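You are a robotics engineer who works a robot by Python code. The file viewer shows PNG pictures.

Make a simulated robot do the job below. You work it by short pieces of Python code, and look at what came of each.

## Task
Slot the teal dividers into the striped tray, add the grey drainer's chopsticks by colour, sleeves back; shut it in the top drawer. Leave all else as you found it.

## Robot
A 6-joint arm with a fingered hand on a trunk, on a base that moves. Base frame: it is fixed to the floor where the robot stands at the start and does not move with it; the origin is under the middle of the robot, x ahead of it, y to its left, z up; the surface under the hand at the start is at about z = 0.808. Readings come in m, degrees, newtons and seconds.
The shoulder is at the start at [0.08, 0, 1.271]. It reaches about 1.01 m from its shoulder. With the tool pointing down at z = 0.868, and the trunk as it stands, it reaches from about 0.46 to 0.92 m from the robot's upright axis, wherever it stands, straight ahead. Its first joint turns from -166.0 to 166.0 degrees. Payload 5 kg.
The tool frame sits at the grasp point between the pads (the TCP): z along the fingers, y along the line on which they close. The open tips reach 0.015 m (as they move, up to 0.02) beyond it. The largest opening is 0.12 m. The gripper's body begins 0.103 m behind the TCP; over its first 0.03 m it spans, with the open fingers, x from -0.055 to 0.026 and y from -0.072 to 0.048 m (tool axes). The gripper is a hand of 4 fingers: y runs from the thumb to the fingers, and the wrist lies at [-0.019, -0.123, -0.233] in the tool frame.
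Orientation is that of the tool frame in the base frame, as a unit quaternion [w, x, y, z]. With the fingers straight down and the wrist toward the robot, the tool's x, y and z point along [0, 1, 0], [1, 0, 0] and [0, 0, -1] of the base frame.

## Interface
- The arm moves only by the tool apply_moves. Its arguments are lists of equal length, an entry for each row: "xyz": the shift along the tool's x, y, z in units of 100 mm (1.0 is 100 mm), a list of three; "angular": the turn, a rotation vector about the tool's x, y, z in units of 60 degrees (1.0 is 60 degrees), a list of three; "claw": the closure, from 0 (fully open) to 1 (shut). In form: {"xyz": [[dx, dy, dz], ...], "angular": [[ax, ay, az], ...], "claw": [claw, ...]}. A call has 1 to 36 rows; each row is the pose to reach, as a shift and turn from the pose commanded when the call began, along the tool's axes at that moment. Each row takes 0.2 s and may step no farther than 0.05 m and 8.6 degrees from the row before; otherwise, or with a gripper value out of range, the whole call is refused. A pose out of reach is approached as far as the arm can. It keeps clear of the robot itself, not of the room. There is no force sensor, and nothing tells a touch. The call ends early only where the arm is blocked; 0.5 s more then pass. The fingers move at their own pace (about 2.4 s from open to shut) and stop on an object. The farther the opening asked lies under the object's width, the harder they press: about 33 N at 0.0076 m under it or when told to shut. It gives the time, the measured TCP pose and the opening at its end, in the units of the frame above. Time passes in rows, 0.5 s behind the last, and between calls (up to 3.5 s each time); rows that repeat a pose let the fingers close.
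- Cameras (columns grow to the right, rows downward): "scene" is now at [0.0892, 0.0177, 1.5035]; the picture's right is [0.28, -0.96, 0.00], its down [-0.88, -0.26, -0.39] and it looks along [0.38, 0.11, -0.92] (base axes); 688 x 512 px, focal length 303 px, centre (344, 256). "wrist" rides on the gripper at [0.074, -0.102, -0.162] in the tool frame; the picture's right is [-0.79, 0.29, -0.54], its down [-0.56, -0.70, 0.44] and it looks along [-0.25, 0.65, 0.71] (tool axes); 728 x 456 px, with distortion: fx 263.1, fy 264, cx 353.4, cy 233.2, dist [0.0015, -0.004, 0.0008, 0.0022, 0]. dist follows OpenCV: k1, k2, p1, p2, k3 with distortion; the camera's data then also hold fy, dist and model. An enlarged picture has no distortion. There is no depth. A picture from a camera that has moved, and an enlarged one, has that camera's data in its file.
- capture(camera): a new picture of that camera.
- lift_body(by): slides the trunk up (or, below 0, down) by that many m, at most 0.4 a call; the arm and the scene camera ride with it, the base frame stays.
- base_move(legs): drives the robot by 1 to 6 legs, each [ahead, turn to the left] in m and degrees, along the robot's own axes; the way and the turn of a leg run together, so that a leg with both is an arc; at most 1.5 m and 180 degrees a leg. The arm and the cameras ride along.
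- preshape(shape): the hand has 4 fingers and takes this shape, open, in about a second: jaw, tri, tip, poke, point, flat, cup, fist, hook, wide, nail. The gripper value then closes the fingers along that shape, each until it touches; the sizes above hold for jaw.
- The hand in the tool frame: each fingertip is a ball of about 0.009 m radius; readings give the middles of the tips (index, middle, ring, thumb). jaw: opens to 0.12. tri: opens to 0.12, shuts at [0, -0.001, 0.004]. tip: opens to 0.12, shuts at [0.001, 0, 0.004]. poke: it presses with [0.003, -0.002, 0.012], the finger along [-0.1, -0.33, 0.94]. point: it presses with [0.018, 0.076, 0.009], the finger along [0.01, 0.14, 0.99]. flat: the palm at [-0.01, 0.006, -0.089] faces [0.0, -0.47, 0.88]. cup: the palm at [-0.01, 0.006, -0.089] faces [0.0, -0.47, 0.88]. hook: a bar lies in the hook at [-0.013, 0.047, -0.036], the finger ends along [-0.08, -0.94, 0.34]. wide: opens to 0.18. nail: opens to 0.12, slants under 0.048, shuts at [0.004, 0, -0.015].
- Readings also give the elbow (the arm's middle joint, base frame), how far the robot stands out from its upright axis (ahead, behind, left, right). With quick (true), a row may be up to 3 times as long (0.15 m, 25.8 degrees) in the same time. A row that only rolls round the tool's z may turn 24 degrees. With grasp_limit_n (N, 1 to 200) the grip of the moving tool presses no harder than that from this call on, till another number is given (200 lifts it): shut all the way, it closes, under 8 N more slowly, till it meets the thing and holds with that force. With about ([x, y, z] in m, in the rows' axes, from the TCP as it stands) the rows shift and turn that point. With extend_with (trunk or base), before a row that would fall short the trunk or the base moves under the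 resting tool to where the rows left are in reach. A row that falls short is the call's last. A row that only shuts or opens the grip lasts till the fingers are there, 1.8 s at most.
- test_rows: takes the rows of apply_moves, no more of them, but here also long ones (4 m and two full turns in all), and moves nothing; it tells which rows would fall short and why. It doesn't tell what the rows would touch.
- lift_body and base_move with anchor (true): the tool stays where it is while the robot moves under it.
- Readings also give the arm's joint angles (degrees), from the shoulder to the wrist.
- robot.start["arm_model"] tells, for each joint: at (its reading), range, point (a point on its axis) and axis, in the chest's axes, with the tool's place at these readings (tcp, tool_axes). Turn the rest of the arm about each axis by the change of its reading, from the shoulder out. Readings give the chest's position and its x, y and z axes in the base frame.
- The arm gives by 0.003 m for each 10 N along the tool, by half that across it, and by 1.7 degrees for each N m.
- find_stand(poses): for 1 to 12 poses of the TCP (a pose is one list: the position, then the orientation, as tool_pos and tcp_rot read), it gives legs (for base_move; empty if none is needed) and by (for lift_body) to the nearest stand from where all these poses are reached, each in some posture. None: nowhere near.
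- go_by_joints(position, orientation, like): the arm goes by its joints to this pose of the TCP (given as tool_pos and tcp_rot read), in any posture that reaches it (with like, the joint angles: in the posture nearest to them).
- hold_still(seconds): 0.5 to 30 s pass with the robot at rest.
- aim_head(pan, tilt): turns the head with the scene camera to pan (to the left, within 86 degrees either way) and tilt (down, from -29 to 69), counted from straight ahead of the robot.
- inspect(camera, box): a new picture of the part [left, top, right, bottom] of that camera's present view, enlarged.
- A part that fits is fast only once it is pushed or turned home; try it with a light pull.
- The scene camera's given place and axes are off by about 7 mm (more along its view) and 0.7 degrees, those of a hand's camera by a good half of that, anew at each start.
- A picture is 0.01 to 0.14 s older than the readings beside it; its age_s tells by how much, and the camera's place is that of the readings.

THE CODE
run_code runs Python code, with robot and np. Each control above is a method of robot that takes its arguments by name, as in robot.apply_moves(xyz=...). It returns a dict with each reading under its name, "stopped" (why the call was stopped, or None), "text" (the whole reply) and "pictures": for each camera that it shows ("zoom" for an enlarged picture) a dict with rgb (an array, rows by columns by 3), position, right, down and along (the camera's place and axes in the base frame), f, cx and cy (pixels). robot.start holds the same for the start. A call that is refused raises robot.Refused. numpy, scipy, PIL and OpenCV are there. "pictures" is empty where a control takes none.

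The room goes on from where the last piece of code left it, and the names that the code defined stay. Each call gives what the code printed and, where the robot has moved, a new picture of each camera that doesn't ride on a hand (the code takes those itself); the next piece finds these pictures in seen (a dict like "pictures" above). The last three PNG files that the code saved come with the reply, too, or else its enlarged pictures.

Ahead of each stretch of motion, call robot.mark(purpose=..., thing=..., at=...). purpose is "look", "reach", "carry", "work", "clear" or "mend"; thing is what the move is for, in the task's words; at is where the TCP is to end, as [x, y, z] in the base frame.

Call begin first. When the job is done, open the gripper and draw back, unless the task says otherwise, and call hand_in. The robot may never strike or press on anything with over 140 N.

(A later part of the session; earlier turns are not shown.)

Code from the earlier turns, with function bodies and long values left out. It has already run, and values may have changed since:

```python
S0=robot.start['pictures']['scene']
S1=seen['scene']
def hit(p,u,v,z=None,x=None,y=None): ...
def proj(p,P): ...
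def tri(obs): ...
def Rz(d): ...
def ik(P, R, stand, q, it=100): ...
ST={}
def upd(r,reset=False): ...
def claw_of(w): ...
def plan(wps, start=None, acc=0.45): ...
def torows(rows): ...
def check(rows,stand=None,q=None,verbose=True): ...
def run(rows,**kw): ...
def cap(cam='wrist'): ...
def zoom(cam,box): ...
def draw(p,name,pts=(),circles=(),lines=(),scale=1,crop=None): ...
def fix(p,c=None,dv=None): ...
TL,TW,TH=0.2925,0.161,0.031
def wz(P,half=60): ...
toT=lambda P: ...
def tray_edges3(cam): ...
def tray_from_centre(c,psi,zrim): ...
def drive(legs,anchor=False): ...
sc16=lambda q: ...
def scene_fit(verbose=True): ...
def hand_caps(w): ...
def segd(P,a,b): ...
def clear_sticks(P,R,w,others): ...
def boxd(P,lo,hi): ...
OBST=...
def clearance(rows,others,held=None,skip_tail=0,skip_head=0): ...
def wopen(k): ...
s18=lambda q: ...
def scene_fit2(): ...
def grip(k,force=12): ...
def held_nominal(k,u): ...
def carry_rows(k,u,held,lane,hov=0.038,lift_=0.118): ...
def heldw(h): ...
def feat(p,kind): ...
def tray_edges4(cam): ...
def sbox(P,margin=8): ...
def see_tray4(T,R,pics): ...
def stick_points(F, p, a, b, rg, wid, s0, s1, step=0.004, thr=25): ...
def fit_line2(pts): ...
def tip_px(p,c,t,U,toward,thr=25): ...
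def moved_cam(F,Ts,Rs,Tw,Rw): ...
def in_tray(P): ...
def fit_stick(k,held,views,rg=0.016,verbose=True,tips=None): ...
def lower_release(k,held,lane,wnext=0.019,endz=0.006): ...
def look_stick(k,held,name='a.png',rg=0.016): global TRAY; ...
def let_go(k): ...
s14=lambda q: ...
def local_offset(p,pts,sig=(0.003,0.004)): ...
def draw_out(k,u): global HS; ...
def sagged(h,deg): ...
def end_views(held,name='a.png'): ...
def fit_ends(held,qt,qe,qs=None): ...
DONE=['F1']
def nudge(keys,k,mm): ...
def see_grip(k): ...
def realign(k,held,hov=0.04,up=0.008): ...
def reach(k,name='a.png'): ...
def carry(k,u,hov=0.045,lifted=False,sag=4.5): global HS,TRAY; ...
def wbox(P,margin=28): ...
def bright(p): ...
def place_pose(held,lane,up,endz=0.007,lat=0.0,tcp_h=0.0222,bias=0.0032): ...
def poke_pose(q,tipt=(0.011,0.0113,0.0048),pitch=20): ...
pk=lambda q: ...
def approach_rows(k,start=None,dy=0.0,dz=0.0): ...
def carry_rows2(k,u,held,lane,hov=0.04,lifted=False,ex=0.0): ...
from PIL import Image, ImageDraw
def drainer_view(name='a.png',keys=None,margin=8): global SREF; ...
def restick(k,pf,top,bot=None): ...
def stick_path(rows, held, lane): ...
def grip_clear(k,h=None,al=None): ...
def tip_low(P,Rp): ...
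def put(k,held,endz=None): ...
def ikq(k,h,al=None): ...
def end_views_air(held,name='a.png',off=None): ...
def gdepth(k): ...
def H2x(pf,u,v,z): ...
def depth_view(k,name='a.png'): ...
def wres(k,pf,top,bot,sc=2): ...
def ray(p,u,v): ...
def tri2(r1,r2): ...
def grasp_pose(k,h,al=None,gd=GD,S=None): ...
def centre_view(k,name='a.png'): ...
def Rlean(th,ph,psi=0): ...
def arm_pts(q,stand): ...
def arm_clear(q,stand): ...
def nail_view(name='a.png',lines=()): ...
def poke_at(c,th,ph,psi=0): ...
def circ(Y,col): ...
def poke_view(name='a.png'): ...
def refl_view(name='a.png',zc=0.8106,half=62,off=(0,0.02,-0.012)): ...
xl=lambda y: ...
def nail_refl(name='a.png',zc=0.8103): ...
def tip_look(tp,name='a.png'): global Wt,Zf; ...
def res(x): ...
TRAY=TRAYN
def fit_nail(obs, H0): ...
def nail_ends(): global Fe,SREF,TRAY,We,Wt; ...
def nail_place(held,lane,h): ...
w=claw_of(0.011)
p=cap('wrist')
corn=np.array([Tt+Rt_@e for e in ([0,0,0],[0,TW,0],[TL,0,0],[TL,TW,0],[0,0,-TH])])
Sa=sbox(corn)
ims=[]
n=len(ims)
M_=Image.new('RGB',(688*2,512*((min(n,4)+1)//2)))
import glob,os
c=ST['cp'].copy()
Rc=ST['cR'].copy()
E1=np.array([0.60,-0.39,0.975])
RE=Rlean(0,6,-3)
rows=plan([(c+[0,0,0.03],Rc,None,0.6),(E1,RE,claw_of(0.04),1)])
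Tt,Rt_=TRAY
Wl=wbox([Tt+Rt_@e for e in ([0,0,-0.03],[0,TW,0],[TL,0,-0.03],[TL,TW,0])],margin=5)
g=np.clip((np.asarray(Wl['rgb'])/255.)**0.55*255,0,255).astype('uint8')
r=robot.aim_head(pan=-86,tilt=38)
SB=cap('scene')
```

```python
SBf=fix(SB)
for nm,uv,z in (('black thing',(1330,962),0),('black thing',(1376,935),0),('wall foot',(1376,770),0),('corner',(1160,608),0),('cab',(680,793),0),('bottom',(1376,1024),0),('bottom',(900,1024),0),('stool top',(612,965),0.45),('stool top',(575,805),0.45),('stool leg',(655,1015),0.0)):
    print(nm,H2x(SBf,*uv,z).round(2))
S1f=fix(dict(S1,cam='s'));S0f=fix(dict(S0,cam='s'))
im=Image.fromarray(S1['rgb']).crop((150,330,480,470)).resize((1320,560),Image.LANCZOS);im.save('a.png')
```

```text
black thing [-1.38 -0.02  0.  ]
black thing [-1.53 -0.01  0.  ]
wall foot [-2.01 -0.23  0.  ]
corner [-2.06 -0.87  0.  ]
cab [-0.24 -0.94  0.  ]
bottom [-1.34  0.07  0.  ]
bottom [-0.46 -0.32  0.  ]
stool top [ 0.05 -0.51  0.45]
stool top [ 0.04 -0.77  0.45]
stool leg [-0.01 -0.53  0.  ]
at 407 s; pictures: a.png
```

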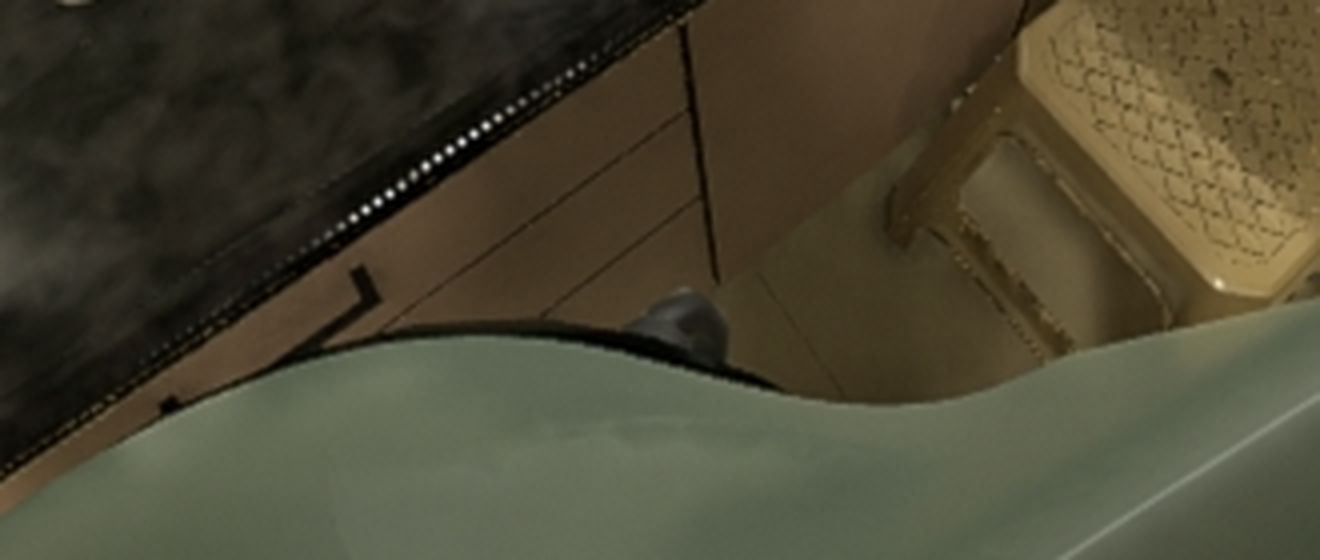

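```python
def vtest(wps,stand,show=700):
    # test poses given for an imagined stand, from the present one
    s0=ST['stand'];M_=Rz(s0[2]-stand[2]);rows=[]
    for p,R_ in wps:
        pp=M_@(np.array(p,float)-[stand[0],stand[1],stand[3]])+[s0[0],s0[1],s0[3]];rows.append((pp,M_@R_,ST['claw']))
    t=robot.test_rows(**torows(rows))['text'];print(t[:show]);return t
S_=(0,0,0,1.3)
vtest([((0.55,0,0.85),Rlean(0,0)),((0.5,0,0.75),Rlean(0,-50))]+[((x,0,0.73),Rlean(0,-70)) for x in (0.4,0.3,0.25,0.2,0.15,0.1,0.05,0.0,-0.05)],S_,1500)
print(robot.start['arm_model'])
```

```text
would fall short: row 2, 3, 4, 5, 6, 7, 8, 9, 10, 11 (row 2: joint 5 at its end (1 is at the shoulder); short by 0.028 m and 13.0 degrees; no clear posture reaches the last pose from here; it does with the base -0.2 m ahead and 0.0 to the left and the trunk moved by 0.15; it does with the tool turned by [8.0, 8.0, -10.0] degrees about the base axes; with extend_with the robot looks for a place from which the rows are in reach)
fingertips at the last pose, as now bent (base frame): [[0.053, -0.062, 0.699], [0.07, -0.087, 0.744], [0.068, -0.111, 0.751], [0.036, -0.055, 0.755]]
{'at': [-39.21, 7.52, 0.0, 128.77, -23.14, -104.78, 26.85], 'range': [[-164.0, 164.0], [-66.0, 124.0], [0.0, 0.0], [2.0, 147.0], [-164.0, 164.0], [-115.0, 115.0], [-172.0, 172.0]], 'point': [[0.0799, -0.0001, 0.1051], [0.0799, -0.0001, 0.0001], [0.0923, 0.01, -0.121], [0.151, 0.0579, -0.3985], [0.2309, 0.1231, -0.3466], [0.3546, 0.224, -0.1795], [0.3967, 0.224, -0.2354]], 'axis': [[0.0, 0.0001, -1.0], [0.6321, -0.7749, 0.0], [0.0, 0.0, 0.0], [0.6321, -0.7749, 0.0], [0.5354, 0.4367, 0.7229], [0.3611, -0.8921, 0.2715], [0.6017, 0.0004, -0.7988]], 'slides': [False, False, False, False, False, False, False], 'tcp': [0.4775, 0.2435, -0.4125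], 'tool_axes': [[-0.0003, 1.0, 0.0003], [1.0, 0.0003, -0.0002], [-0.0002, 0.0003, -1.0]]}
at 407 s; pictures: scene
```

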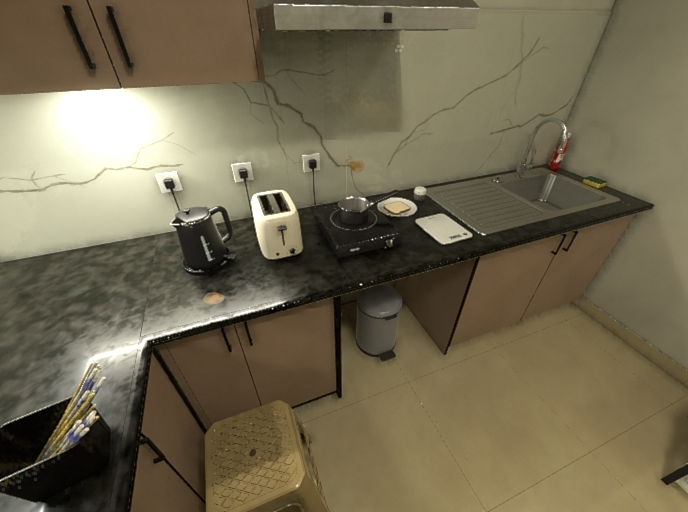

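```python
for cz in (1.3,1.2):
  for ph in (65,):
    for ylat in (0.0,0.12):
        S_=(0,0,0,cz);R_=Rlean(0,ph)
        xs=np.arange(0.85,0.24,-0.05)
        wps=[((0.62,ylat,0.9-1.3+cz),Rlean(0,20)),((0.75,ylat,0.78),R_)]+[((x,ylat,0.72),R_) for x in xs]
        print('chest',cz,'phi',ph,'ylat',ylat);t=vtest(wps,S_,230)
        q=np.array([0,30,0,60,0,-10,0.]);o=[]
        for x in xs[::2]:
            q,e=ik((x,ylat,0.72),R_,S_,q);o.append((round(x,2),q[[1,3,5]].round(0).tolist(),round(e,3)))
        print(o)
```

```text
chest 1.3 phi 65 ylat 0.0
would fall short: row 2, 3, 4, 5, 6, 7, 8, 9, 10, 11, 12, 13, 14, 15 (row 2: the arm can't take that pose from this posture; short by 0.055 m and 14.0 degrees; the last pose is in reach with the trunk moved by 0.15 m; with extend_
[(np.float64(0.85), [32.0, 18.0, 51.0], 0.029), (np.float64(0.75), [14.0, 45.0, 43.0], 0.0), (np.float64(0.65), [-3.0, 67.0, 38.0], 0.0), (np.float64(0.55), [-16.0, 79.0, 40.0], 0.0), (np.float64(0.45), [-28.0, 85.0, 46.0], 0.0), (np.float64(0.35), [-37.0, 88.0, 83.0], 0.0), (np.float64(0.25), [-24.0, 94.0, 115.0], 0.371)]
chest 1.3 phi 65 ylat 0.12
would fall short: row 3, 4, 10, 11, 12, 13, 14, 15 (row 3: joint 4 at its end (1 is at the shoulder); short by 0.04 m and 1.0 degrees; no clear posture reaches the last pose from here; it does with the base -0.1 m ahead and 0.0 to
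[(np.float64(0.85), [40.0, 3.0, 59.0], 0.034), (np.float64(0.75), [124.0, 2.0, 58.0], 1.212), (np.float64(0.65), [124.0, 2.0, 102.0], 0.972), (np.float64(0.55), [124.0, 2.0, 76.0], 1.232), (np.float64(0.45), [124.0, 2.0, 100.0], 0.991), (np.float64(0.35), [124.0, 2.0, 74.0], 1.234), (np.float64(0.25), [124.0, 2.0, 109.0], 1.039)]
chest 1.2 phi 65 ylat 0.0
would fall short: row 2, 3, 4, 5, 6, 9, 10, 11, 12, 13, 14, 15 (row 2: the arm can't take that pose from this posture; short by 0.02 m and 7.0 degrees; the last pose is in reach with the trunk moved by 0.25 m; with extend_with the
[(np.float64(0.85), [23.0, 51.0, 28.0], 0.0), (np.float64(0.75), [6.0, 75.0, 21.0], 0.0), (np.float64(0.65), [-9.0, 91.0, 20.0], 0.0), (np.float64(0.55), [-22.0, 102.0, 23.0], 0.0), (np.float64(0.45), [-35.0, 108.0, 31.0], 0.0), (np.float64(0.35), [-46.0, 110.0, 78.0], 0.0), (np.float64(0.25), [-28.0, 110.0, 115.0], 0.394)]
chest 1.2 phi 65 ylat 0.12
would fall short: row 9, 10, 11, 12, 13, 14, 15 (row 9: the arm would meet the robot's body; short by 0.025 m and 0.0 degrees; no clear posture reaches the last pose from here; it does with the base -0.1 m ahead and 0.0 to the lef
[(np.float64(0.85), [25.0, 48.0, 31.0], 0.0), (np.float64(0.75), [7.0, 73.0, 26.0], 0.0), (np.float64(0.65), [-7.0, 89.0, 27.0], 0.0), (np.float64(0.55), [-19.0, 100.0, 34.0], 0.0), (np.float64(0.45), [-30.0, 106.0, 50.0], 0.0), (np.float64(0.35), [-36.0, 108.0, 90.0], 0.0), (np.float64(0.25), [-27.0, 103.0, 115.0], 0.344)]
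at 407 s; pictures: scene
```

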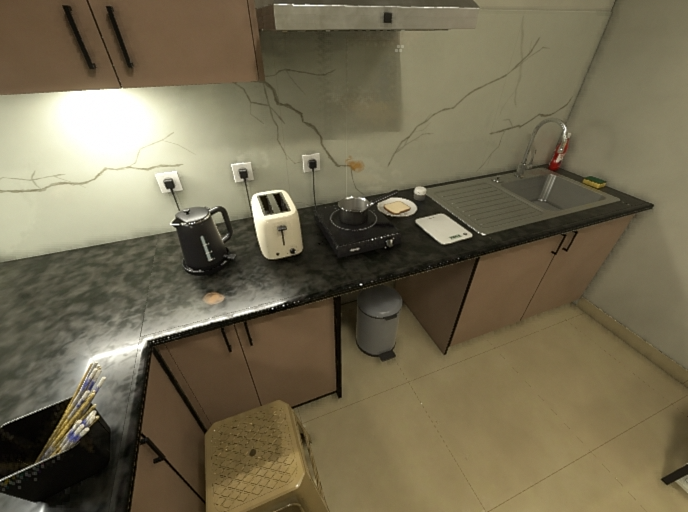

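```python
robot.mark(purpose='reach',thing='top drawer handle',at=[0.405,0.06,0.72])
r=robot.aim_head(pan=0,tilt=40);upd(r)
r=drive([[-0.12,12],[-0.50,13.4]]);print(r['stopped'],r['text'][:300])
SREF=cap('scene');SREF['cam']='s';SA1=SREF
Image.fromarray(SREF['rgb']).resize((1376,1024),Image.LANCZOS).save('a.png')
```

```text
t 412.6 pos [0.0759, -0.005, 0.9713] err mm [-1.   1.5 -3.7] rot err [ 0.37 -0.13  0.22] w 0.0389 q [14.8, 22.6, 0.0, 122.5, 27.6, -107.7, -22.3] stopped None
stand [-0.5308  0.0443 -2.1434  1.295 ] [-0.5275, 0.0452, -2.5]
None time: 412.6
tool_pos: [0.0759, -0.005, 0.9713]
tcp_rot: [0.028, 0.551, 0.833, 0.047]
gripper_width: 0.0389
shape: nail
fingertips: [[0.0025, 0.0295, -0.0145], [-0.0105, -0.0036, -0.0551], [-0.0329, -0.008, -0.066], [0.0021, -0.0301, -0.0157]]
joint angles: [14.8, 22.6, 0.0, 122.5, 27.6, -107.7, -22.
at 413 s; pictures: scene, a.png
```

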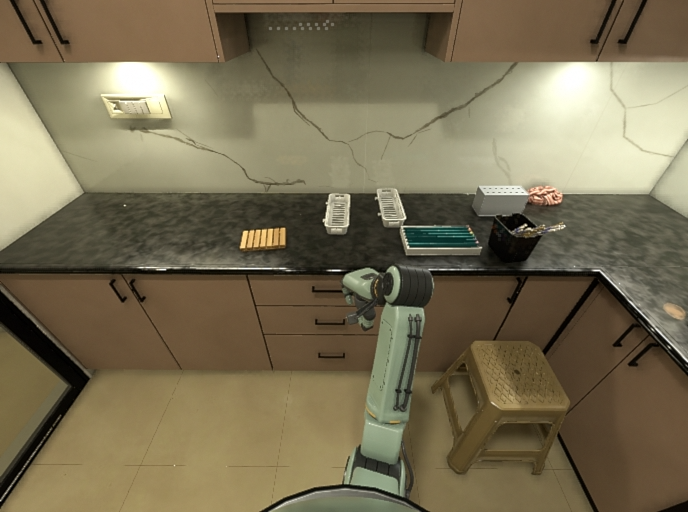

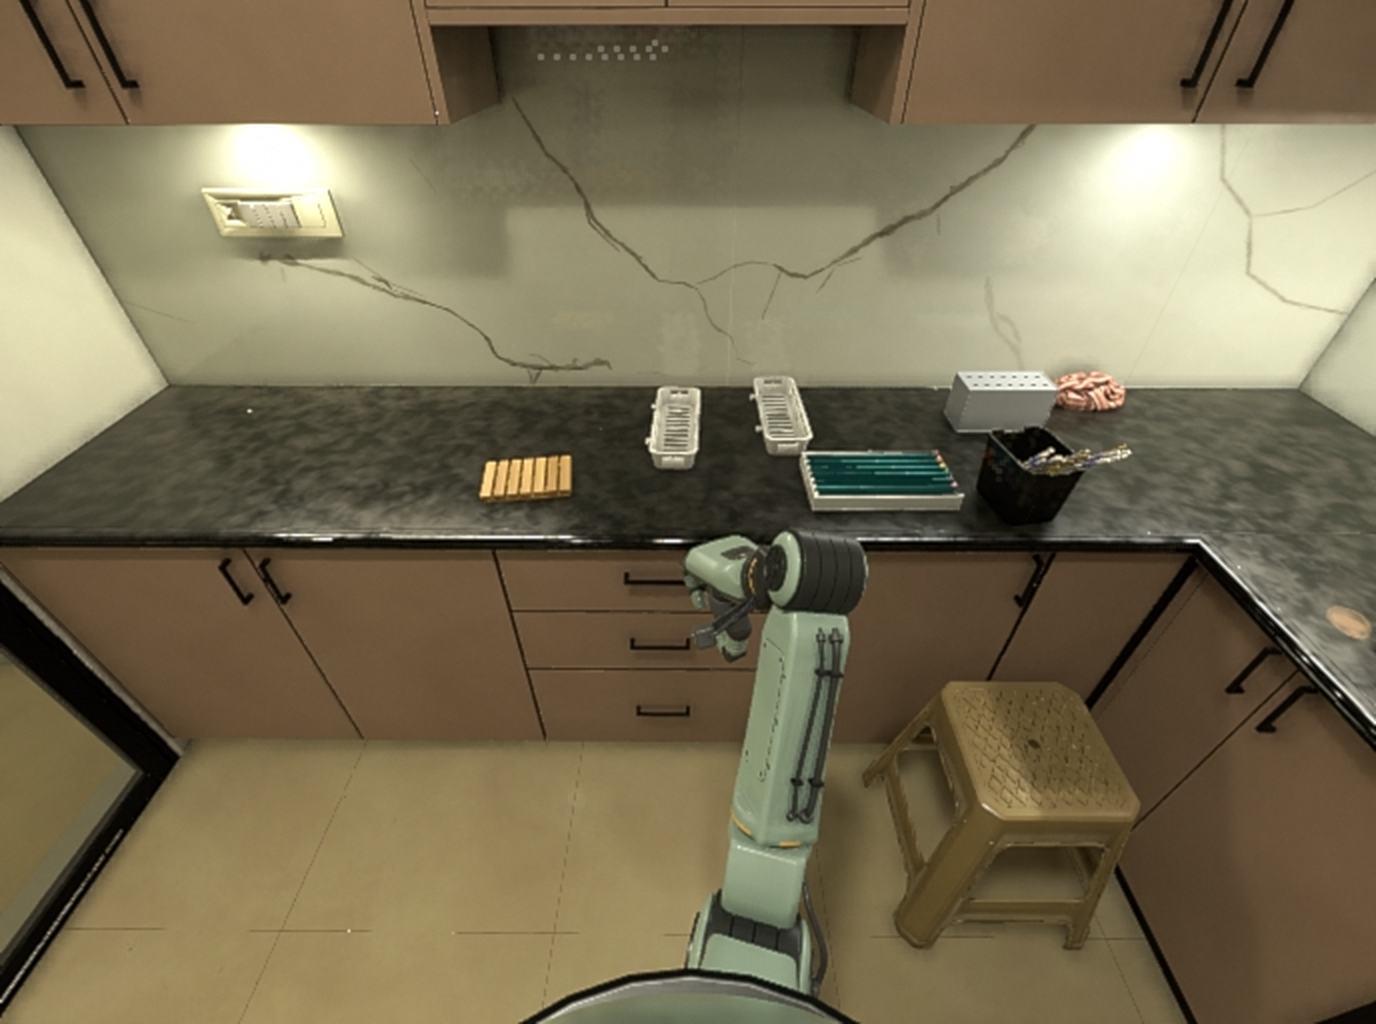

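```python
import inspect as _i
print(ST['stand'],ST['cp'],ST['cR'],ST['claw'],ST['q'])
print(OBST)
SREF=cap('scene');SREF['cam']='s'
from PIL import Image
Image.fromarray(SREF['rgb']).resize((1376,1024),Image.LANCZOS).save('s.png')
```

```text
(-0.5308, 0.0443, -2.143362830941707, 1.295) [ 0.0769 -0.0065  0.975 ] [[-0.3881  0.9166  0.0963]
 [ 0.9216  0.3859  0.0406]
 [ 0.      0.1045 -0.9945]] 0.6666666666666666 [  14.8   22.6    0.   122.5   27.6 -107.7  -22.3]
{'drainer': ([0.764, -0.83, 0.8], [0.862, -0.626, 0.919]), 'cup': ([0.425, -0.72, 0.8], [0.58, -0.58, 0.944]), 'cupsticks': ([0.36, -0.77, 0.9], [0.425, -0.57, 1.02]), 'basket': ([0.683, -0.275, 0.8], [0.97, -0.15, 0.858]), 'counter': ([0.395, -1.2, 0.7], [1.1, 1.0, 0.808]), 'wall': ([0.997, -1.5, 0.8], [1.2, -0.3, 1.6]), 'cupsticks2': ([0.42, -0.75, 0.9], [0.465, -0.58, 0.985])}
at 413 s; pictures: s.png
```

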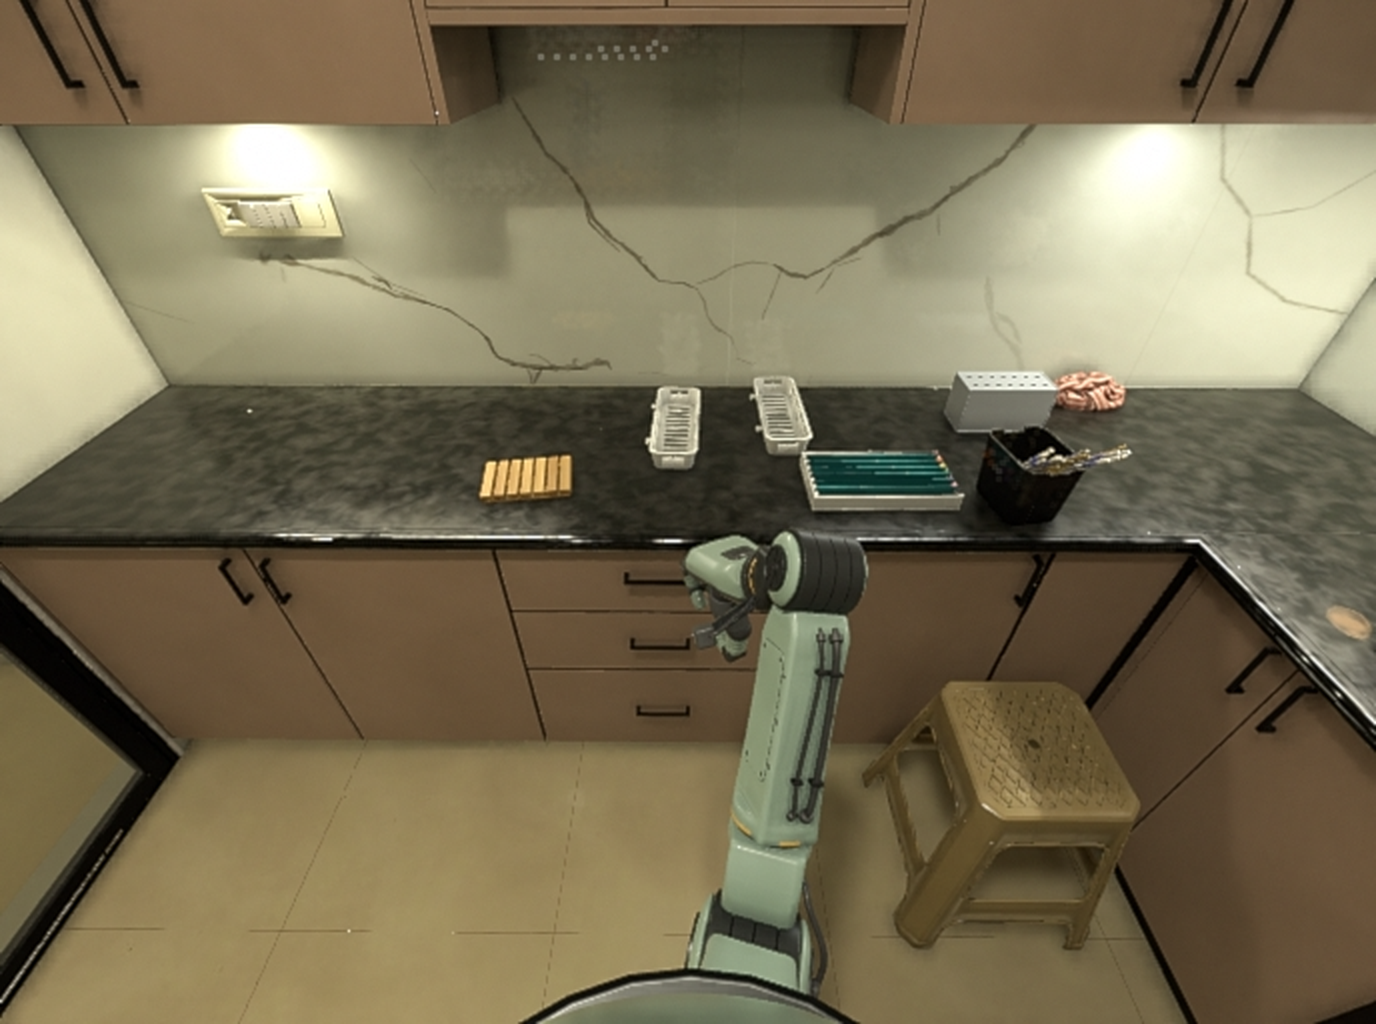

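```python
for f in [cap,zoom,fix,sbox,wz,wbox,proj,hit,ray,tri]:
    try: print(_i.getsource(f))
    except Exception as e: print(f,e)
ZS=zoom('scene',[295,255,395,330]); print(ZS['rgb'].shape,ZS['f'],ZS['cx'],ZS['cy'])
Image.fromarray(ZS['rgb']).save('zs.png')
WA=cap('wrist');Image.fromarray(WA['rgb']).resize((1456,912),Image.LANCZOS).save('w.png')
```

```text
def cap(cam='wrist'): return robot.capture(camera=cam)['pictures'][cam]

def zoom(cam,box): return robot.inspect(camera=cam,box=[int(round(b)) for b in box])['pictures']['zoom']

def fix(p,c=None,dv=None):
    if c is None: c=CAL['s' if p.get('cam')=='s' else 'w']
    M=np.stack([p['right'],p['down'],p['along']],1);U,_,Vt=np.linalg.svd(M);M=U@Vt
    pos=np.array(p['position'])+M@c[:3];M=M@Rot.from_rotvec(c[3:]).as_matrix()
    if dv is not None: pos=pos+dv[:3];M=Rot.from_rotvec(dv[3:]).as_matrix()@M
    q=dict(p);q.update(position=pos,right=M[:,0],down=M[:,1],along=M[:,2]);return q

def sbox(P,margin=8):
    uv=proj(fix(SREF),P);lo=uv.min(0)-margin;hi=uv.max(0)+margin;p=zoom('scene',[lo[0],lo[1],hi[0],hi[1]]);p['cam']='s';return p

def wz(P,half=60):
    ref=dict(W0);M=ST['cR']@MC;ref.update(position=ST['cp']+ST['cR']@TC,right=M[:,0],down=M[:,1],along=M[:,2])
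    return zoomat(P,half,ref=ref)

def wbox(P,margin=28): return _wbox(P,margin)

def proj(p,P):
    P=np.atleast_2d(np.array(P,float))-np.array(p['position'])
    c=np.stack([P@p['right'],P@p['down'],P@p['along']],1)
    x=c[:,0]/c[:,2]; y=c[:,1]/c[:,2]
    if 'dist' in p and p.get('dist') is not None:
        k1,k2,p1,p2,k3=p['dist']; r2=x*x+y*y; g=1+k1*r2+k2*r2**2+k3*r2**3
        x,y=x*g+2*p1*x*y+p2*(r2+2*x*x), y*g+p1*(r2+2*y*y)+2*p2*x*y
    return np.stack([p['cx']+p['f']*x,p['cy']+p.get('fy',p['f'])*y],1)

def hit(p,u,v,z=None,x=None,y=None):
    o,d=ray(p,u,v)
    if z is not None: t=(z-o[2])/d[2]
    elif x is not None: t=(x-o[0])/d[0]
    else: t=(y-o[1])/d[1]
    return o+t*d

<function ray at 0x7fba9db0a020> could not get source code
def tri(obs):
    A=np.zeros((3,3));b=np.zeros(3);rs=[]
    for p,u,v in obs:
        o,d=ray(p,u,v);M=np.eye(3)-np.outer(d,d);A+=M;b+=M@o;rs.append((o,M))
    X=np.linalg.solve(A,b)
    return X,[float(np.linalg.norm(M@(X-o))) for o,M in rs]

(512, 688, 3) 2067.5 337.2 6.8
at 413 s; pictures: zs.png, w.png
```

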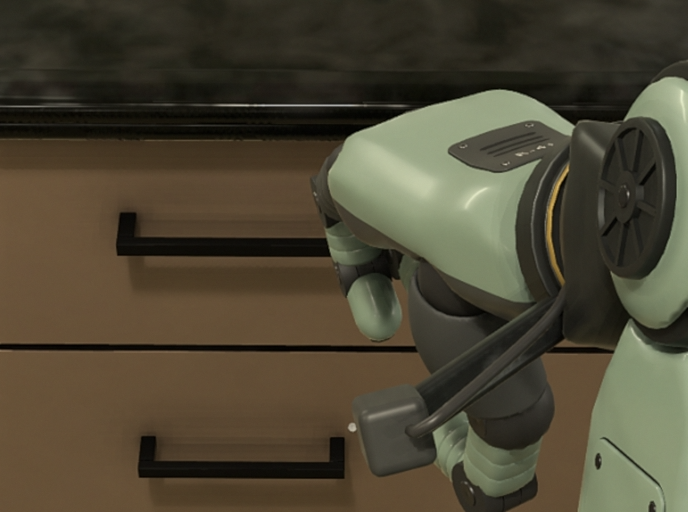

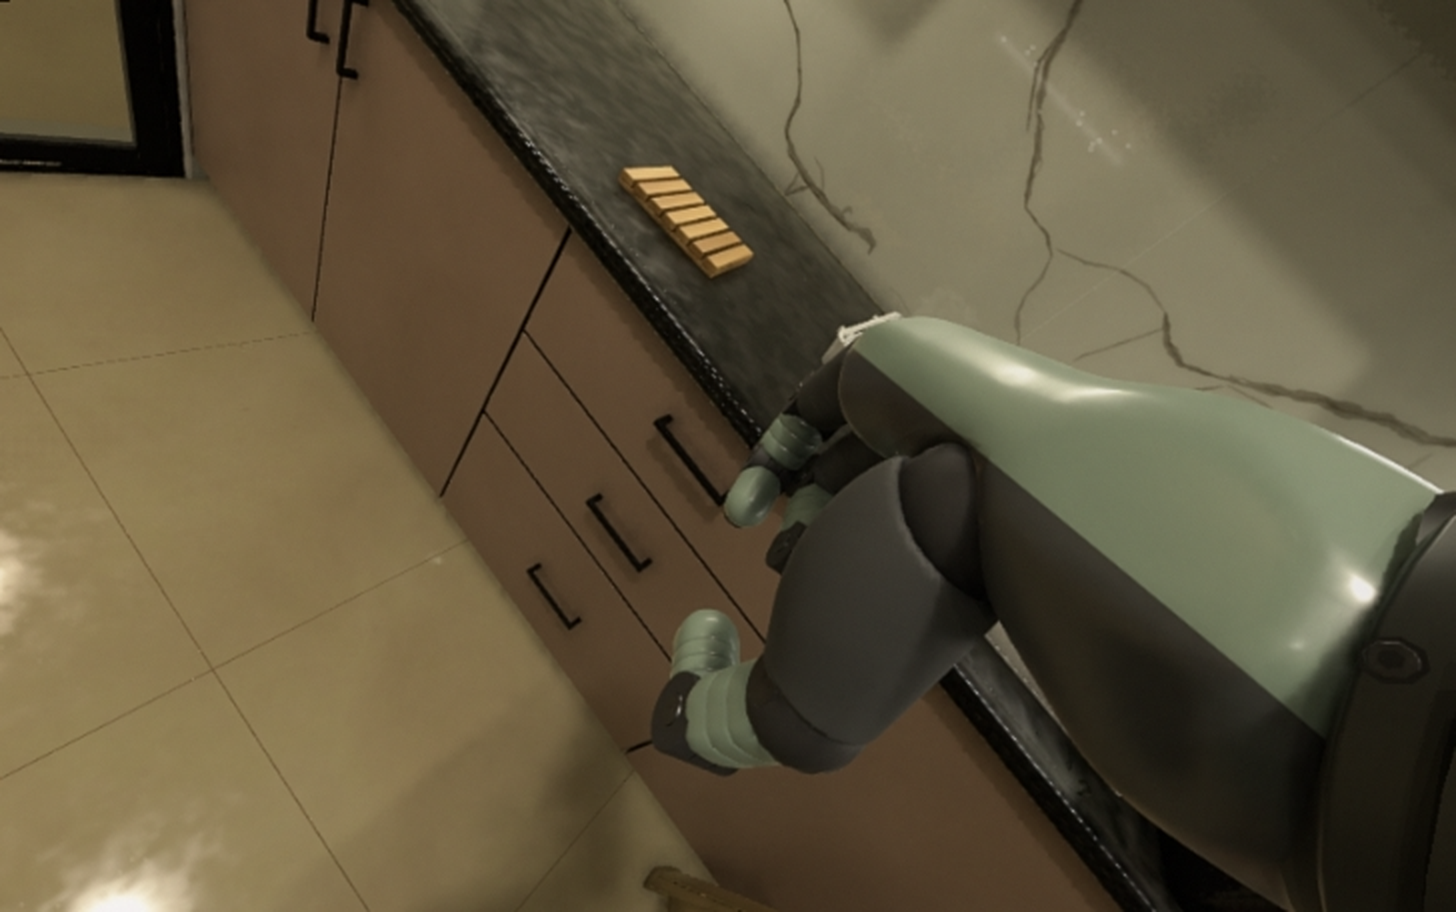

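```python
ZS1=zoom('scene',[305,275,365,332]);ZS1['cam']='s'
ZW1=zoom('wrist',[280,195,390,295])
Image.fromarray(ZS1['rgb']).resize((ZS1['rgb'].shape[1]*2,ZS1['rgb'].shape[0]*2),Image.BICUBIC).save('zs.png')
a=np.clip((ZW1['rgb']/255.)**0.7*255,0,255).astype(np.uint8)
Image.fromarray(a).resize((a.shape[1]*2,a.shape[0]*2),Image.BICUBIC).save('zw.png')
print(ZS1['rgb'].shape,ZW1['rgb'].shape,ZS1['f'],ZW1['f'])
```

```text
(512, 688, 3) (453, 728, 3) 2720.4 1196.2
at 413 s; pictures: zs.png, zw.png
```

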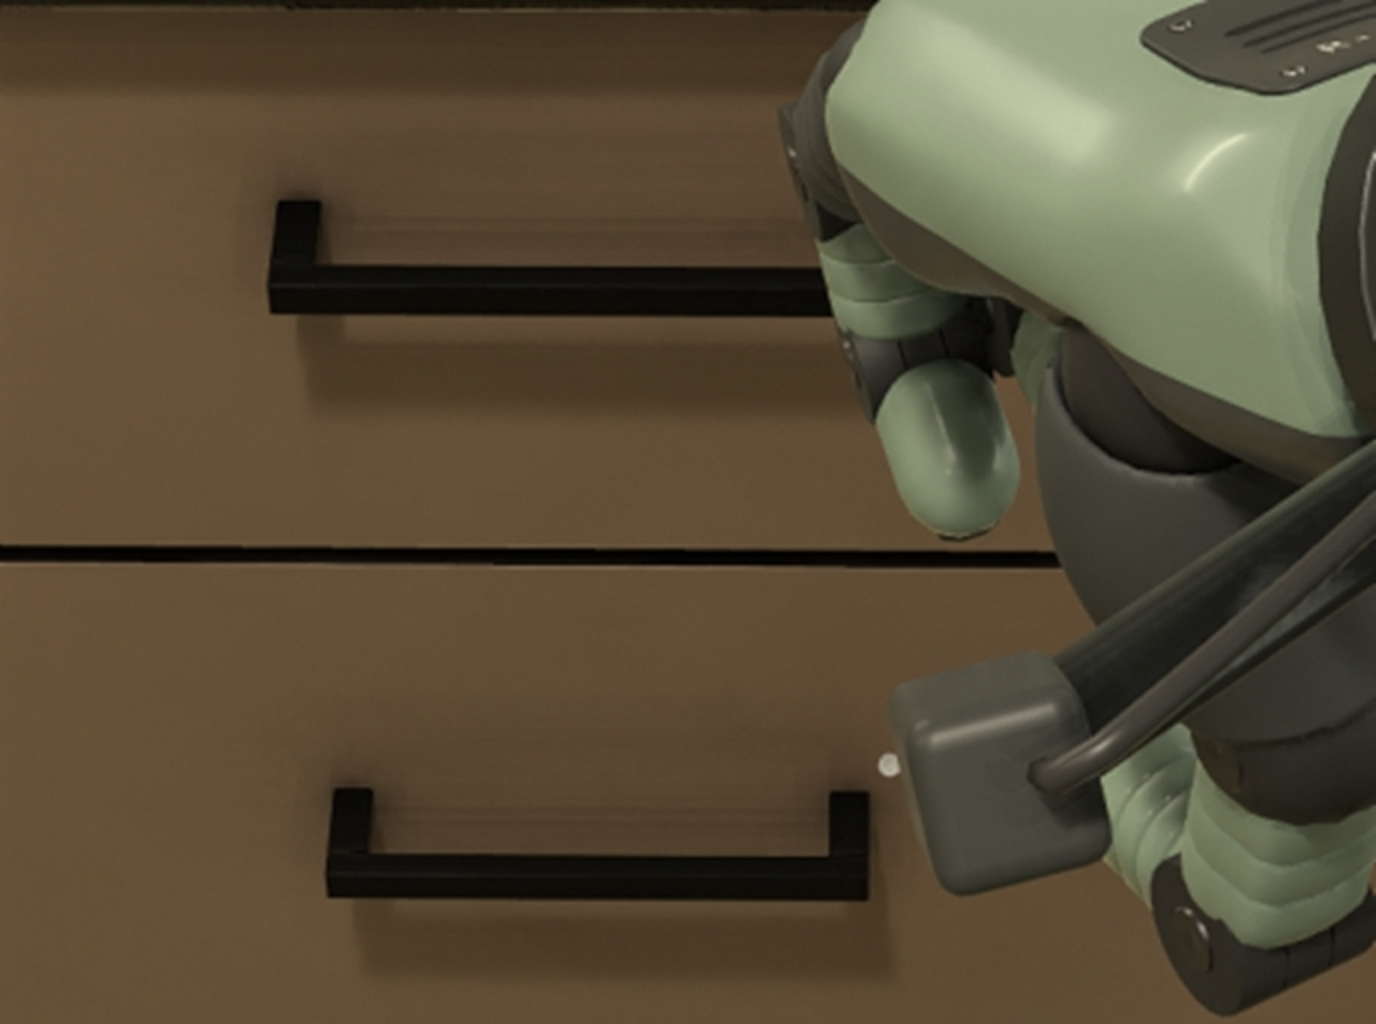

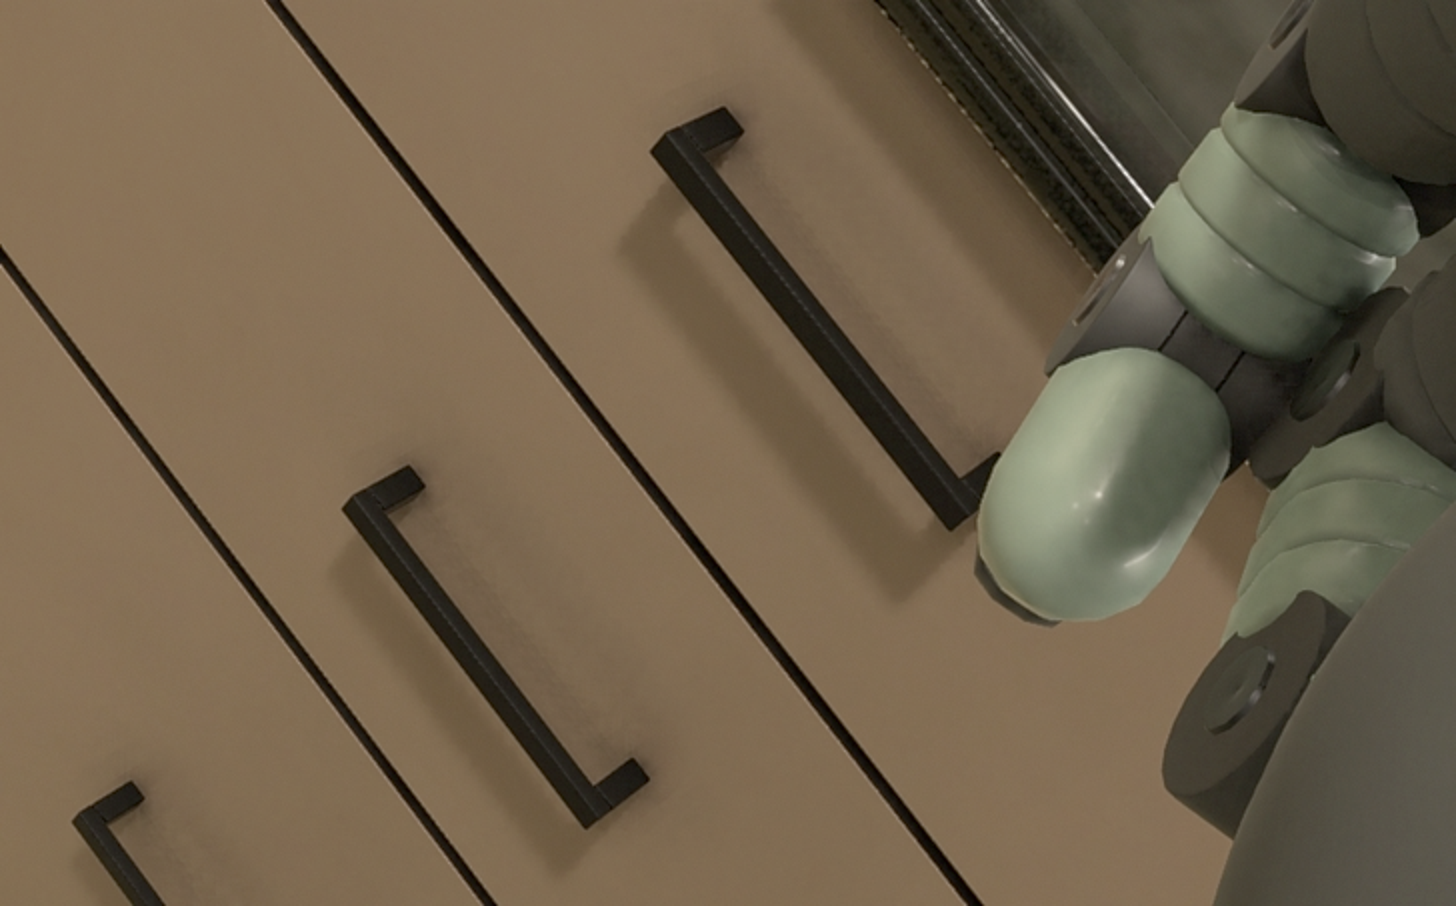

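```python
fs=fix(ZS1);fw=fix(ZW1)
print(fs['position'],fw['position'])
h=lambda a:( (a[0]+0.5)/2-0.5,(a[1]+0.5)/2-0.5)
prs={'t_baseL':((277,201),(724,107)),'t_baseR':((321,201),(744,131)),'t_fbl':((271,312),(651,152)),'t_ftl':((268,283),(668,134)),
'm_baseL':((335,789),(409,465)),'m_baseR':((372,789),(426,485)),'m_fbl':((329,896),(343,509)),'m_fbr':((867,899),(588,827)),'m_rbL':((831,792),(634,758)),'m_rbR':((868,793),(650,779))}
for k,(a,b) in prs.items():
    X,e=tri([(fs,*h(a)),(fw,*h(b))]);d1=ray(fs,*h(a))[1];d2=ray(fw,*h(b))[1]
    print(k,X.round(4),np.round(e,4),'ang %.1f'%np.degrees(np.arccos(d1@d2)))
# plane hits
for x0 in (0.43,0.44,0.45):
    print(x0,hit(fs,*h((277,201)),x=x0).round(4),hit(fw,*h((724,107)),x=x0).round(4))
# floor line of the cabinet
f0=fix(SREF)
for u,v in [(200,739),(545,741),(860,743)]: print(H2x(f0,u,v,0).round(3))
for u,v in [(200,540),(545,541),(1000,543)]: print(H2x(f0,u,v,0.808).round(3))
```

```text
[-0.4231  0.0417  1.5641] [-0.0635  0.02    1.1243]
t_baseL [0.4359 0.1393 0.7137] [0.0001 0.0001] ang 7.8
t_baseR [0.4307 0.1293 0.7181] [0.0004 0.0004] ang 7.6
t_fbl [0.4092 0.1398 0.7064] [0.0001 0.0001] ang 7.5
t_ftl [0.4115 0.1401 0.7129] [0.0001 0.0001] ang 7.7
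m_baseL [0.4263 0.1376 0.525 ] [0.0006 0.0006] ang 4.5
m_baseR [0.4225 0.1283 0.5297] [0.0008 0.0008] ang 4.3
m_fbl [0.4054 0.1392 0.5114] [0.0008 0.0008] ang 4.7
m_fbr [0.403  0.0112 0.5079] [0.0016 0.0016] ang 1.1
m_rbL [0.3687 0.0196 0.5898] [0.0007 0.0007] ang 1.0
m_rbR [0.3244 0.013  0.6439] [0.0008 0.0008] ang 0.7
0.43 [0.43   0.1386 0.7196] [0.43   0.138  0.7184]
0.44 [0.44   0.1397 0.7097] [0.44   0.1404 0.7101]
0.45 [0.45   0.1408 0.6998] [0.45   0.1428 0.7019]
[ 0.541  1.381 -0.   ]
[0.5   0.413 0.   ]
[ 0.463 -0.465  0.   ]
[0.457 0.928 0.808]
[0.43  0.281 0.808]
[ 0.394 -0.566  0.808]
at 413 s; pictures: none, as the robot has not moved
```

```python
for x0 in (0.43,0.436,0.442):
    for f,k in ((fs,0),(fw,1)):
        b=hit(f,*h(prs['t_baseL'][k]),x=x0);t=hit(f,*h(prs['t_ftl'][k]),z=b[2]);u=hit(f,*h(prs['t_fbl'][k]),x=t[0])
        print(x0,k,b.round(4),t.round(4),u.round(4),'standoff %.4f thick %.4f'%(x0-t[0],t[2]-u[2]))
print(hit(fs,*h((500,266)),z=0.7137),hit(fs,*h((500,284)),z=0.7137),hit(fw,*h((951,530)),z=0.7055))
print('gap line',hit(fs,*h((500,550)),x=0.434),hit(fs,*h((500,5)),x=0.415))
print({k:v for k,v in ST['r'].items() if k not in('text','pictures')})
ax=Rz(-2.6)@[1,0,0]
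BAR=np.array([0.411,0.081,0.709])
for zc in (1.0,1.04,1.08,1.15):
  for ph in (55,65,75,85):
    st=ST['stand'][:3]+(zc,);q=ST['q'].copy();out=[]
    R_=Rlean(0,ph,-2.6)
    p0=ST['cp']+[0,0,zc-1.295]
    rows=plan([(BAR-0.06*R_[:,2],R_,None,1),(BAR,R_,None,1)],start=(p0,ST['cR'],0.5));Q,e=check(rows,stand=st,q=q,verbose=False)
    rows2=plan([(BAR-0.38*ax,R_,None,0.5)],start=(BAR,R_,0.5));Q2,e2=check(rows2,stand=st,q=Q[-1],verbose=False)
    print(zc,ph,'e %.4f %.4f'%(e,e2),Q[-1].round(0),Q2[-1].round(0),'q6 rng',Q2[:,5].min().round(),Q2[:,5].max().round(),'maxstep',np.abs(np.diff(np.r_[Q,Q2],axis=0)).max().round())
```

```text
0.43 0 [0.43   0.1386 0.7196] [0.4051 0.1393 0.7196] [0.4051 0.1393 0.7106] standoff 0.0249 thick 0.0089
0.43 1 [0.43   0.138  0.7184] [0.4052 0.1386 0.7184] [0.4052 0.1389 0.7098] standoff 0.0248 thick 0.0086
0.436 0 [0.436  0.1392 0.7136] [0.4109 0.14   0.7136] [0.4109 0.14   0.7046] standoff 0.0251 thick 0.0090
0.436 1 [0.436  0.1394 0.7134] [0.4109 0.14   0.7134] [0.4109 0.1403 0.7047] standoff 0.0251 thick 0.0087
0.442 0 [0.442  0.1399 0.7077] [0.4167 0.1407 0.7077] [0.4167 0.1407 0.6986] standoff 0.0253 thick 0.0091
0.442 1 [0.442  0.1409 0.7085] [0.4166 0.1415 0.7085] [0.4166 0.1418 0.6997] standoff 0.0254 thick 0.0088
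[0.4142 0.0898 0.7137] [0.4087 0.0897 0.7137] [0.4047 0.0118 0.7055]
gap line [0.434  0.0948 0.5995] [0.415  0.0866 0.7901]
{'stopped': None, 'time': 412.6, 'tool_pos': [0.0759, -0.005, 0.9713], 'tcp_rot': [0.028, 0.551, 0.833, 0.047], 'gripper_width': 0.0389, 'shape': 'nail', 'fingertips': [[0.0025, 0.0295, -0.0145], [-0.0105, -0.0036, -0.0551], [-0.0329, -0.008, -0.066], [0.0021, -0.0301, -0.0157]], 'joint angles': [14.8, 22.6, 0.0, 122.5, 27.6, -107.7, -22.3], 'elbow': [-0.267, -0.015, 0.9283], 'trunk travel left (down, up)': [-0.573, 0.267], 'robot x, y, heading': [-0.5275, 0.0452, -2.5], 'stands out': [0.674, 0.296, 0.338, 0.338], 'chest position': [-0.5308, 0.0443, 1.295], 'chest axes': [[0.9993, -0.0374, 0.0016], [0.0374, 0.9993, -0.0001], [-0.0016, 0.0001, 1.0]], 'head pan, tilt': [0.0, 40.0]}
1.0 55 e 0.0000 0.0000 [ -5.  35.   0.  71. -23. -15.  22.] [-15. -17.   0. 138. -29. -32.  25.] q6 rng -33.0 -15.0 maxstep 13.0
1.0 65 e 0.0000 0.0000 [  -5.   34.    0.   65. -120.   -6.  119.] [-15. -20.   0. 132. -58. -18.  54.] q6 rng -18.0 -6.0 maxstep 45.0
1.0 75 e 0.0122 0.0029 [  -5.   35.    0.   55. -164.  -23.  165.] [ -14.  -21.    0.  125. -122.  -16.  117.] q6 rng -23.0 -10.0 maxstep 101.0
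1.0 85 e 0.0000 0.0000 [-5. 41.  0. 37.  7. 45. -8.] [-14. -19.   0. 116.  26.  28. -31.] q6 rng 25.0 45.0 maxstep 28.0
1.04 55 e 0.0000 0.0000 [ -5.  34.   0.  66. -37.  -9.  37.] [-15. -20.   0. 133. -37. -26.  34.] q6 rng -26.0 -9.0 maxstep 13.0
1.04 65 e 0.0000 0.0000 [  -5.   34.    0.   58. -151.  -11.  150.] [-15. -22.   0. 126. -82. -15.  78.] q6 rng -15.0 -7.0 maxstep 48.0
1.04 75 e 0.0000 0.0000 [ -5.  37.   0.  45.  10.  31. -11.] [-15. -21.   0. 118.  43.  21. -46.] q6 rng 15.0 31.0 maxstep 32.0
1.04 85 e 0.1237 0.1349 [  -5.   45.    0.   20.  164.  -55. -172.] [ -13.  -21.    0.  110.  164.  -30. -172.] q6 rng -55.0 -28.0 maxstep 102.0
1.08 55 e 0.0000 0.0000 [ -5.  34.   0.  59. -82.  -6.  82.] [-15. -21.   0. 127. -49. -20.  47.] q6 rng -20.0 -6.0 maxstep 27.0
1.08 65 e 0.0000 0.0000 [  -5.   35.    0.   49. -162.  -19.  162.] [ -15.  -22.    0.  120. -107.  -16.  104.] q6 rng -19.0 -8.0 maxstep 81.0
1.08 75 e 0.0000 0.0000 [-5. 41.  0. 30.  8. 42. -8.] [-15. -21.   0. 112.  33.  26. -36.] q6 rng 21.0 42.0 maxstep 33.0
1.08 85 e 0.1274 1.0314 [  -5.   47.    0.   10.  164.  -62. -172.] [  23.  124.    0.    2.   89.  -95. -172.] q6 rng -106.0 -62.0 maxstep 83.0
1.15 55 e 0.0000 0.0000 [  -5.   37.    0.   42. -157.  -15.  158.] [-15. -22.   0. 116. -84. -15.  83.] q6 rng -15.0 -7.0 maxstep 67.0
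1.15 65 e 0.0006 0.0000 [-5. 47.  0. 12.  8. 43. -7.] [-15. -21.   0. 108.  44.  22. -45.] q6 rng 16.0 43.0 maxstep 58.0
1.15 75 e 0.0292 1.1889 [-5. 39.  0. 26.  7. 45. -7.] [  33.  124.    0.    2. -118.   84. -172.] q6 rng 45.0 115.0 maxstep 152.0
1.15 85 e 0.1474 0.1657 [  -5.   47.    0.    2.  164.  -69. -172.] [ -13.  -17.    0.   88.  164.  -48. -172.] q6 rng -73.0 -47.0 maxstep 93.0
at 413 s; pictures: none, as the robot has not moved
```

```python
qs=np.array([-5,38,0,45,7,40,-8.])
for zc in (0.9,0.95,1.0,1.04):
  for ph in (78,85,90):
    st=ST['stand'][:3]+(zc,);R_=Rlean(0,ph,-2.6)
    q0,e0=ik(BAR,R_,st,qs);o=[]
    for d in (0.3,0.34,0.38):
        q1,e1=ik(BAR-d*ax,R_,st,np.array([-14,-15,0,116,26,28,-31.]));o.append(q1[[1,3,4,5]].round().tolist())
    print(zc,ph,'%.4f'%e0,q0.round(0),o)
for zc,ph in ((0.95,85),(1.0,85)):
    st=ST['stand'][:3]+(zc,);R_=Rlean(0,ph,-2.6)
    print(zc,ph)
    vtest([(BAR-0.1*ax,R_)]+[(BAR-d*ax,R_) for d in (0,0.2,0.3,0.32,0.34,0.36,0.38,0.40)],st,900)
```

```text
0.9 78 0.0000 [ -5.  36.   0.  68.  25.  12. -27.] [[-5.0, 127.0, 122.0, 12.0], [-11.0, 132.0, 117.0, 13.0], [-17.0, 137.0, 109.0, 14.0]]
0.9 85 0.0000 [ -5.  37.   0.  60.  11.  25. -13.] [[-5.0, 122.0, 56.0, 11.0], [-11.0, 127.0, 57.0, 12.0], [-17.0, 132.0, 57.0, 14.0]]
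0.9 90 0.0000 [ -5.  39.   0.  53.   8.  35. -10.] [[-5.0, 118.0, 29.0, 17.0], [-11.0, 123.0, 32.0, 18.0], [-16.0, 128.0, 34.0, 20.0]]
0.95 78 0.0000 [ -5.  35.   0.  61.  15.  20. -17.] [[-8.0, 121.0, 75.0, 10.0], [-13.0, 126.0, 73.0, 12.0], [-19.0, 130.0, 70.0, 14.0]]
0.95 85 0.0000 [ -5.  38.   0.  51.   8.  34. -10.] [[-7.0, 115.0, 32.0, 17.0], [-13.0, 120.0, 34.0, 19.0], [-19.0, 124.0, 36.0, 21.0]]
0.95 90 0.0000 [-5. 41.  0. 41.  6. 45. -8.] [[-6.0, 111.0, 20.0, 25.0], [-12.0, 116.0, 22.0, 26.0], [-18.0, 120.0, 24.0, 27.0]]
1.0 78 0.0000 [ -5.  36.   0.  51.  11.  29. -12.] [[-9.0, 113.0, 42.0, 15.0], [-15.0, 118.0, 44.0, 17.0], [-21.0, 122.0, 45.0, 19.0]]
1.0 85 0.0000 [-5. 41.  0. 37.  7. 45. -8.] [[-8.0, 107.0, 22.0, 25.0], [-14.0, 112.0, 24.0, 26.0], [-19.0, 116.0, 26.0, 28.0]]
1.0 90 0.0016 [-5. 51.  0. 12.  5. 64. -5.] [[-7.0, 103.0, 15.0, 33.0], [-12.0, 108.0, 17.0, 34.0], [-18.0, 112.0, 19.0, 35.0]]
1.04 78 0.0000 [-5. 39.  0. 39.  8. 38. -9.] [[-10.0, 107.0, 29.0, 21.0], [-15.0, 112.0, 32.0, 22.0], [-21.0, 116.0, 34.0, 24.0]]
1.04 85 0.0047 [-5. 47.  0. 17.  5. 58. -6.] [[-8.0, 100.0, 18.0, 31.0], [-14.0, 105.0, 19.0, 32.0], [-19.0, 110.0, 22.0, 34.0]]
1.04 90 0.0245 [-5. 47.  0. 17.  5. 63. -5.] [[-6.0, 95.0, 13.0, 39.0], [-12.0, 100.0, 15.0, 40.0], [-17.0, 105.0, 16.0, 42.0]]
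0.95 85
would fall short: row 8, 9 (row 8: the arm would meet the robot's body; short by 0.017 m and 0.0 degrees; the last pose is in reach with the trunk moved by -0.15 m; with extend_with the robot looks for a place from which the rows are in reach)
fingertips at the last pose, as now bent (base frame): [[0.001, 0.104, 1.081], [-0.044, 0.092, 1.052], [-0.056, 0.07, 1.049], [-0.007, 0.103, 1.023]]
1.0 85
would fall short: row 1, 2, 3, 4, 5, 6, 7, 8, 9 (row 1: the arm can't take that pose from this posture; short by 0.054 m and 17.0 degrees; the last pose is in reach with the trunk moved by -0.2 m; with extend_with the robot looks for a place from which the rows are in reach)
fingertips at the last pose, as now bent (base frame): [[0.0, 0.104, 1.031], [-0.044, 0.092, 1.002], [-0.056, 0.071, 0.999], [-0.007, 0.104, 0.973]]
at 413 s; pictures: scene
```

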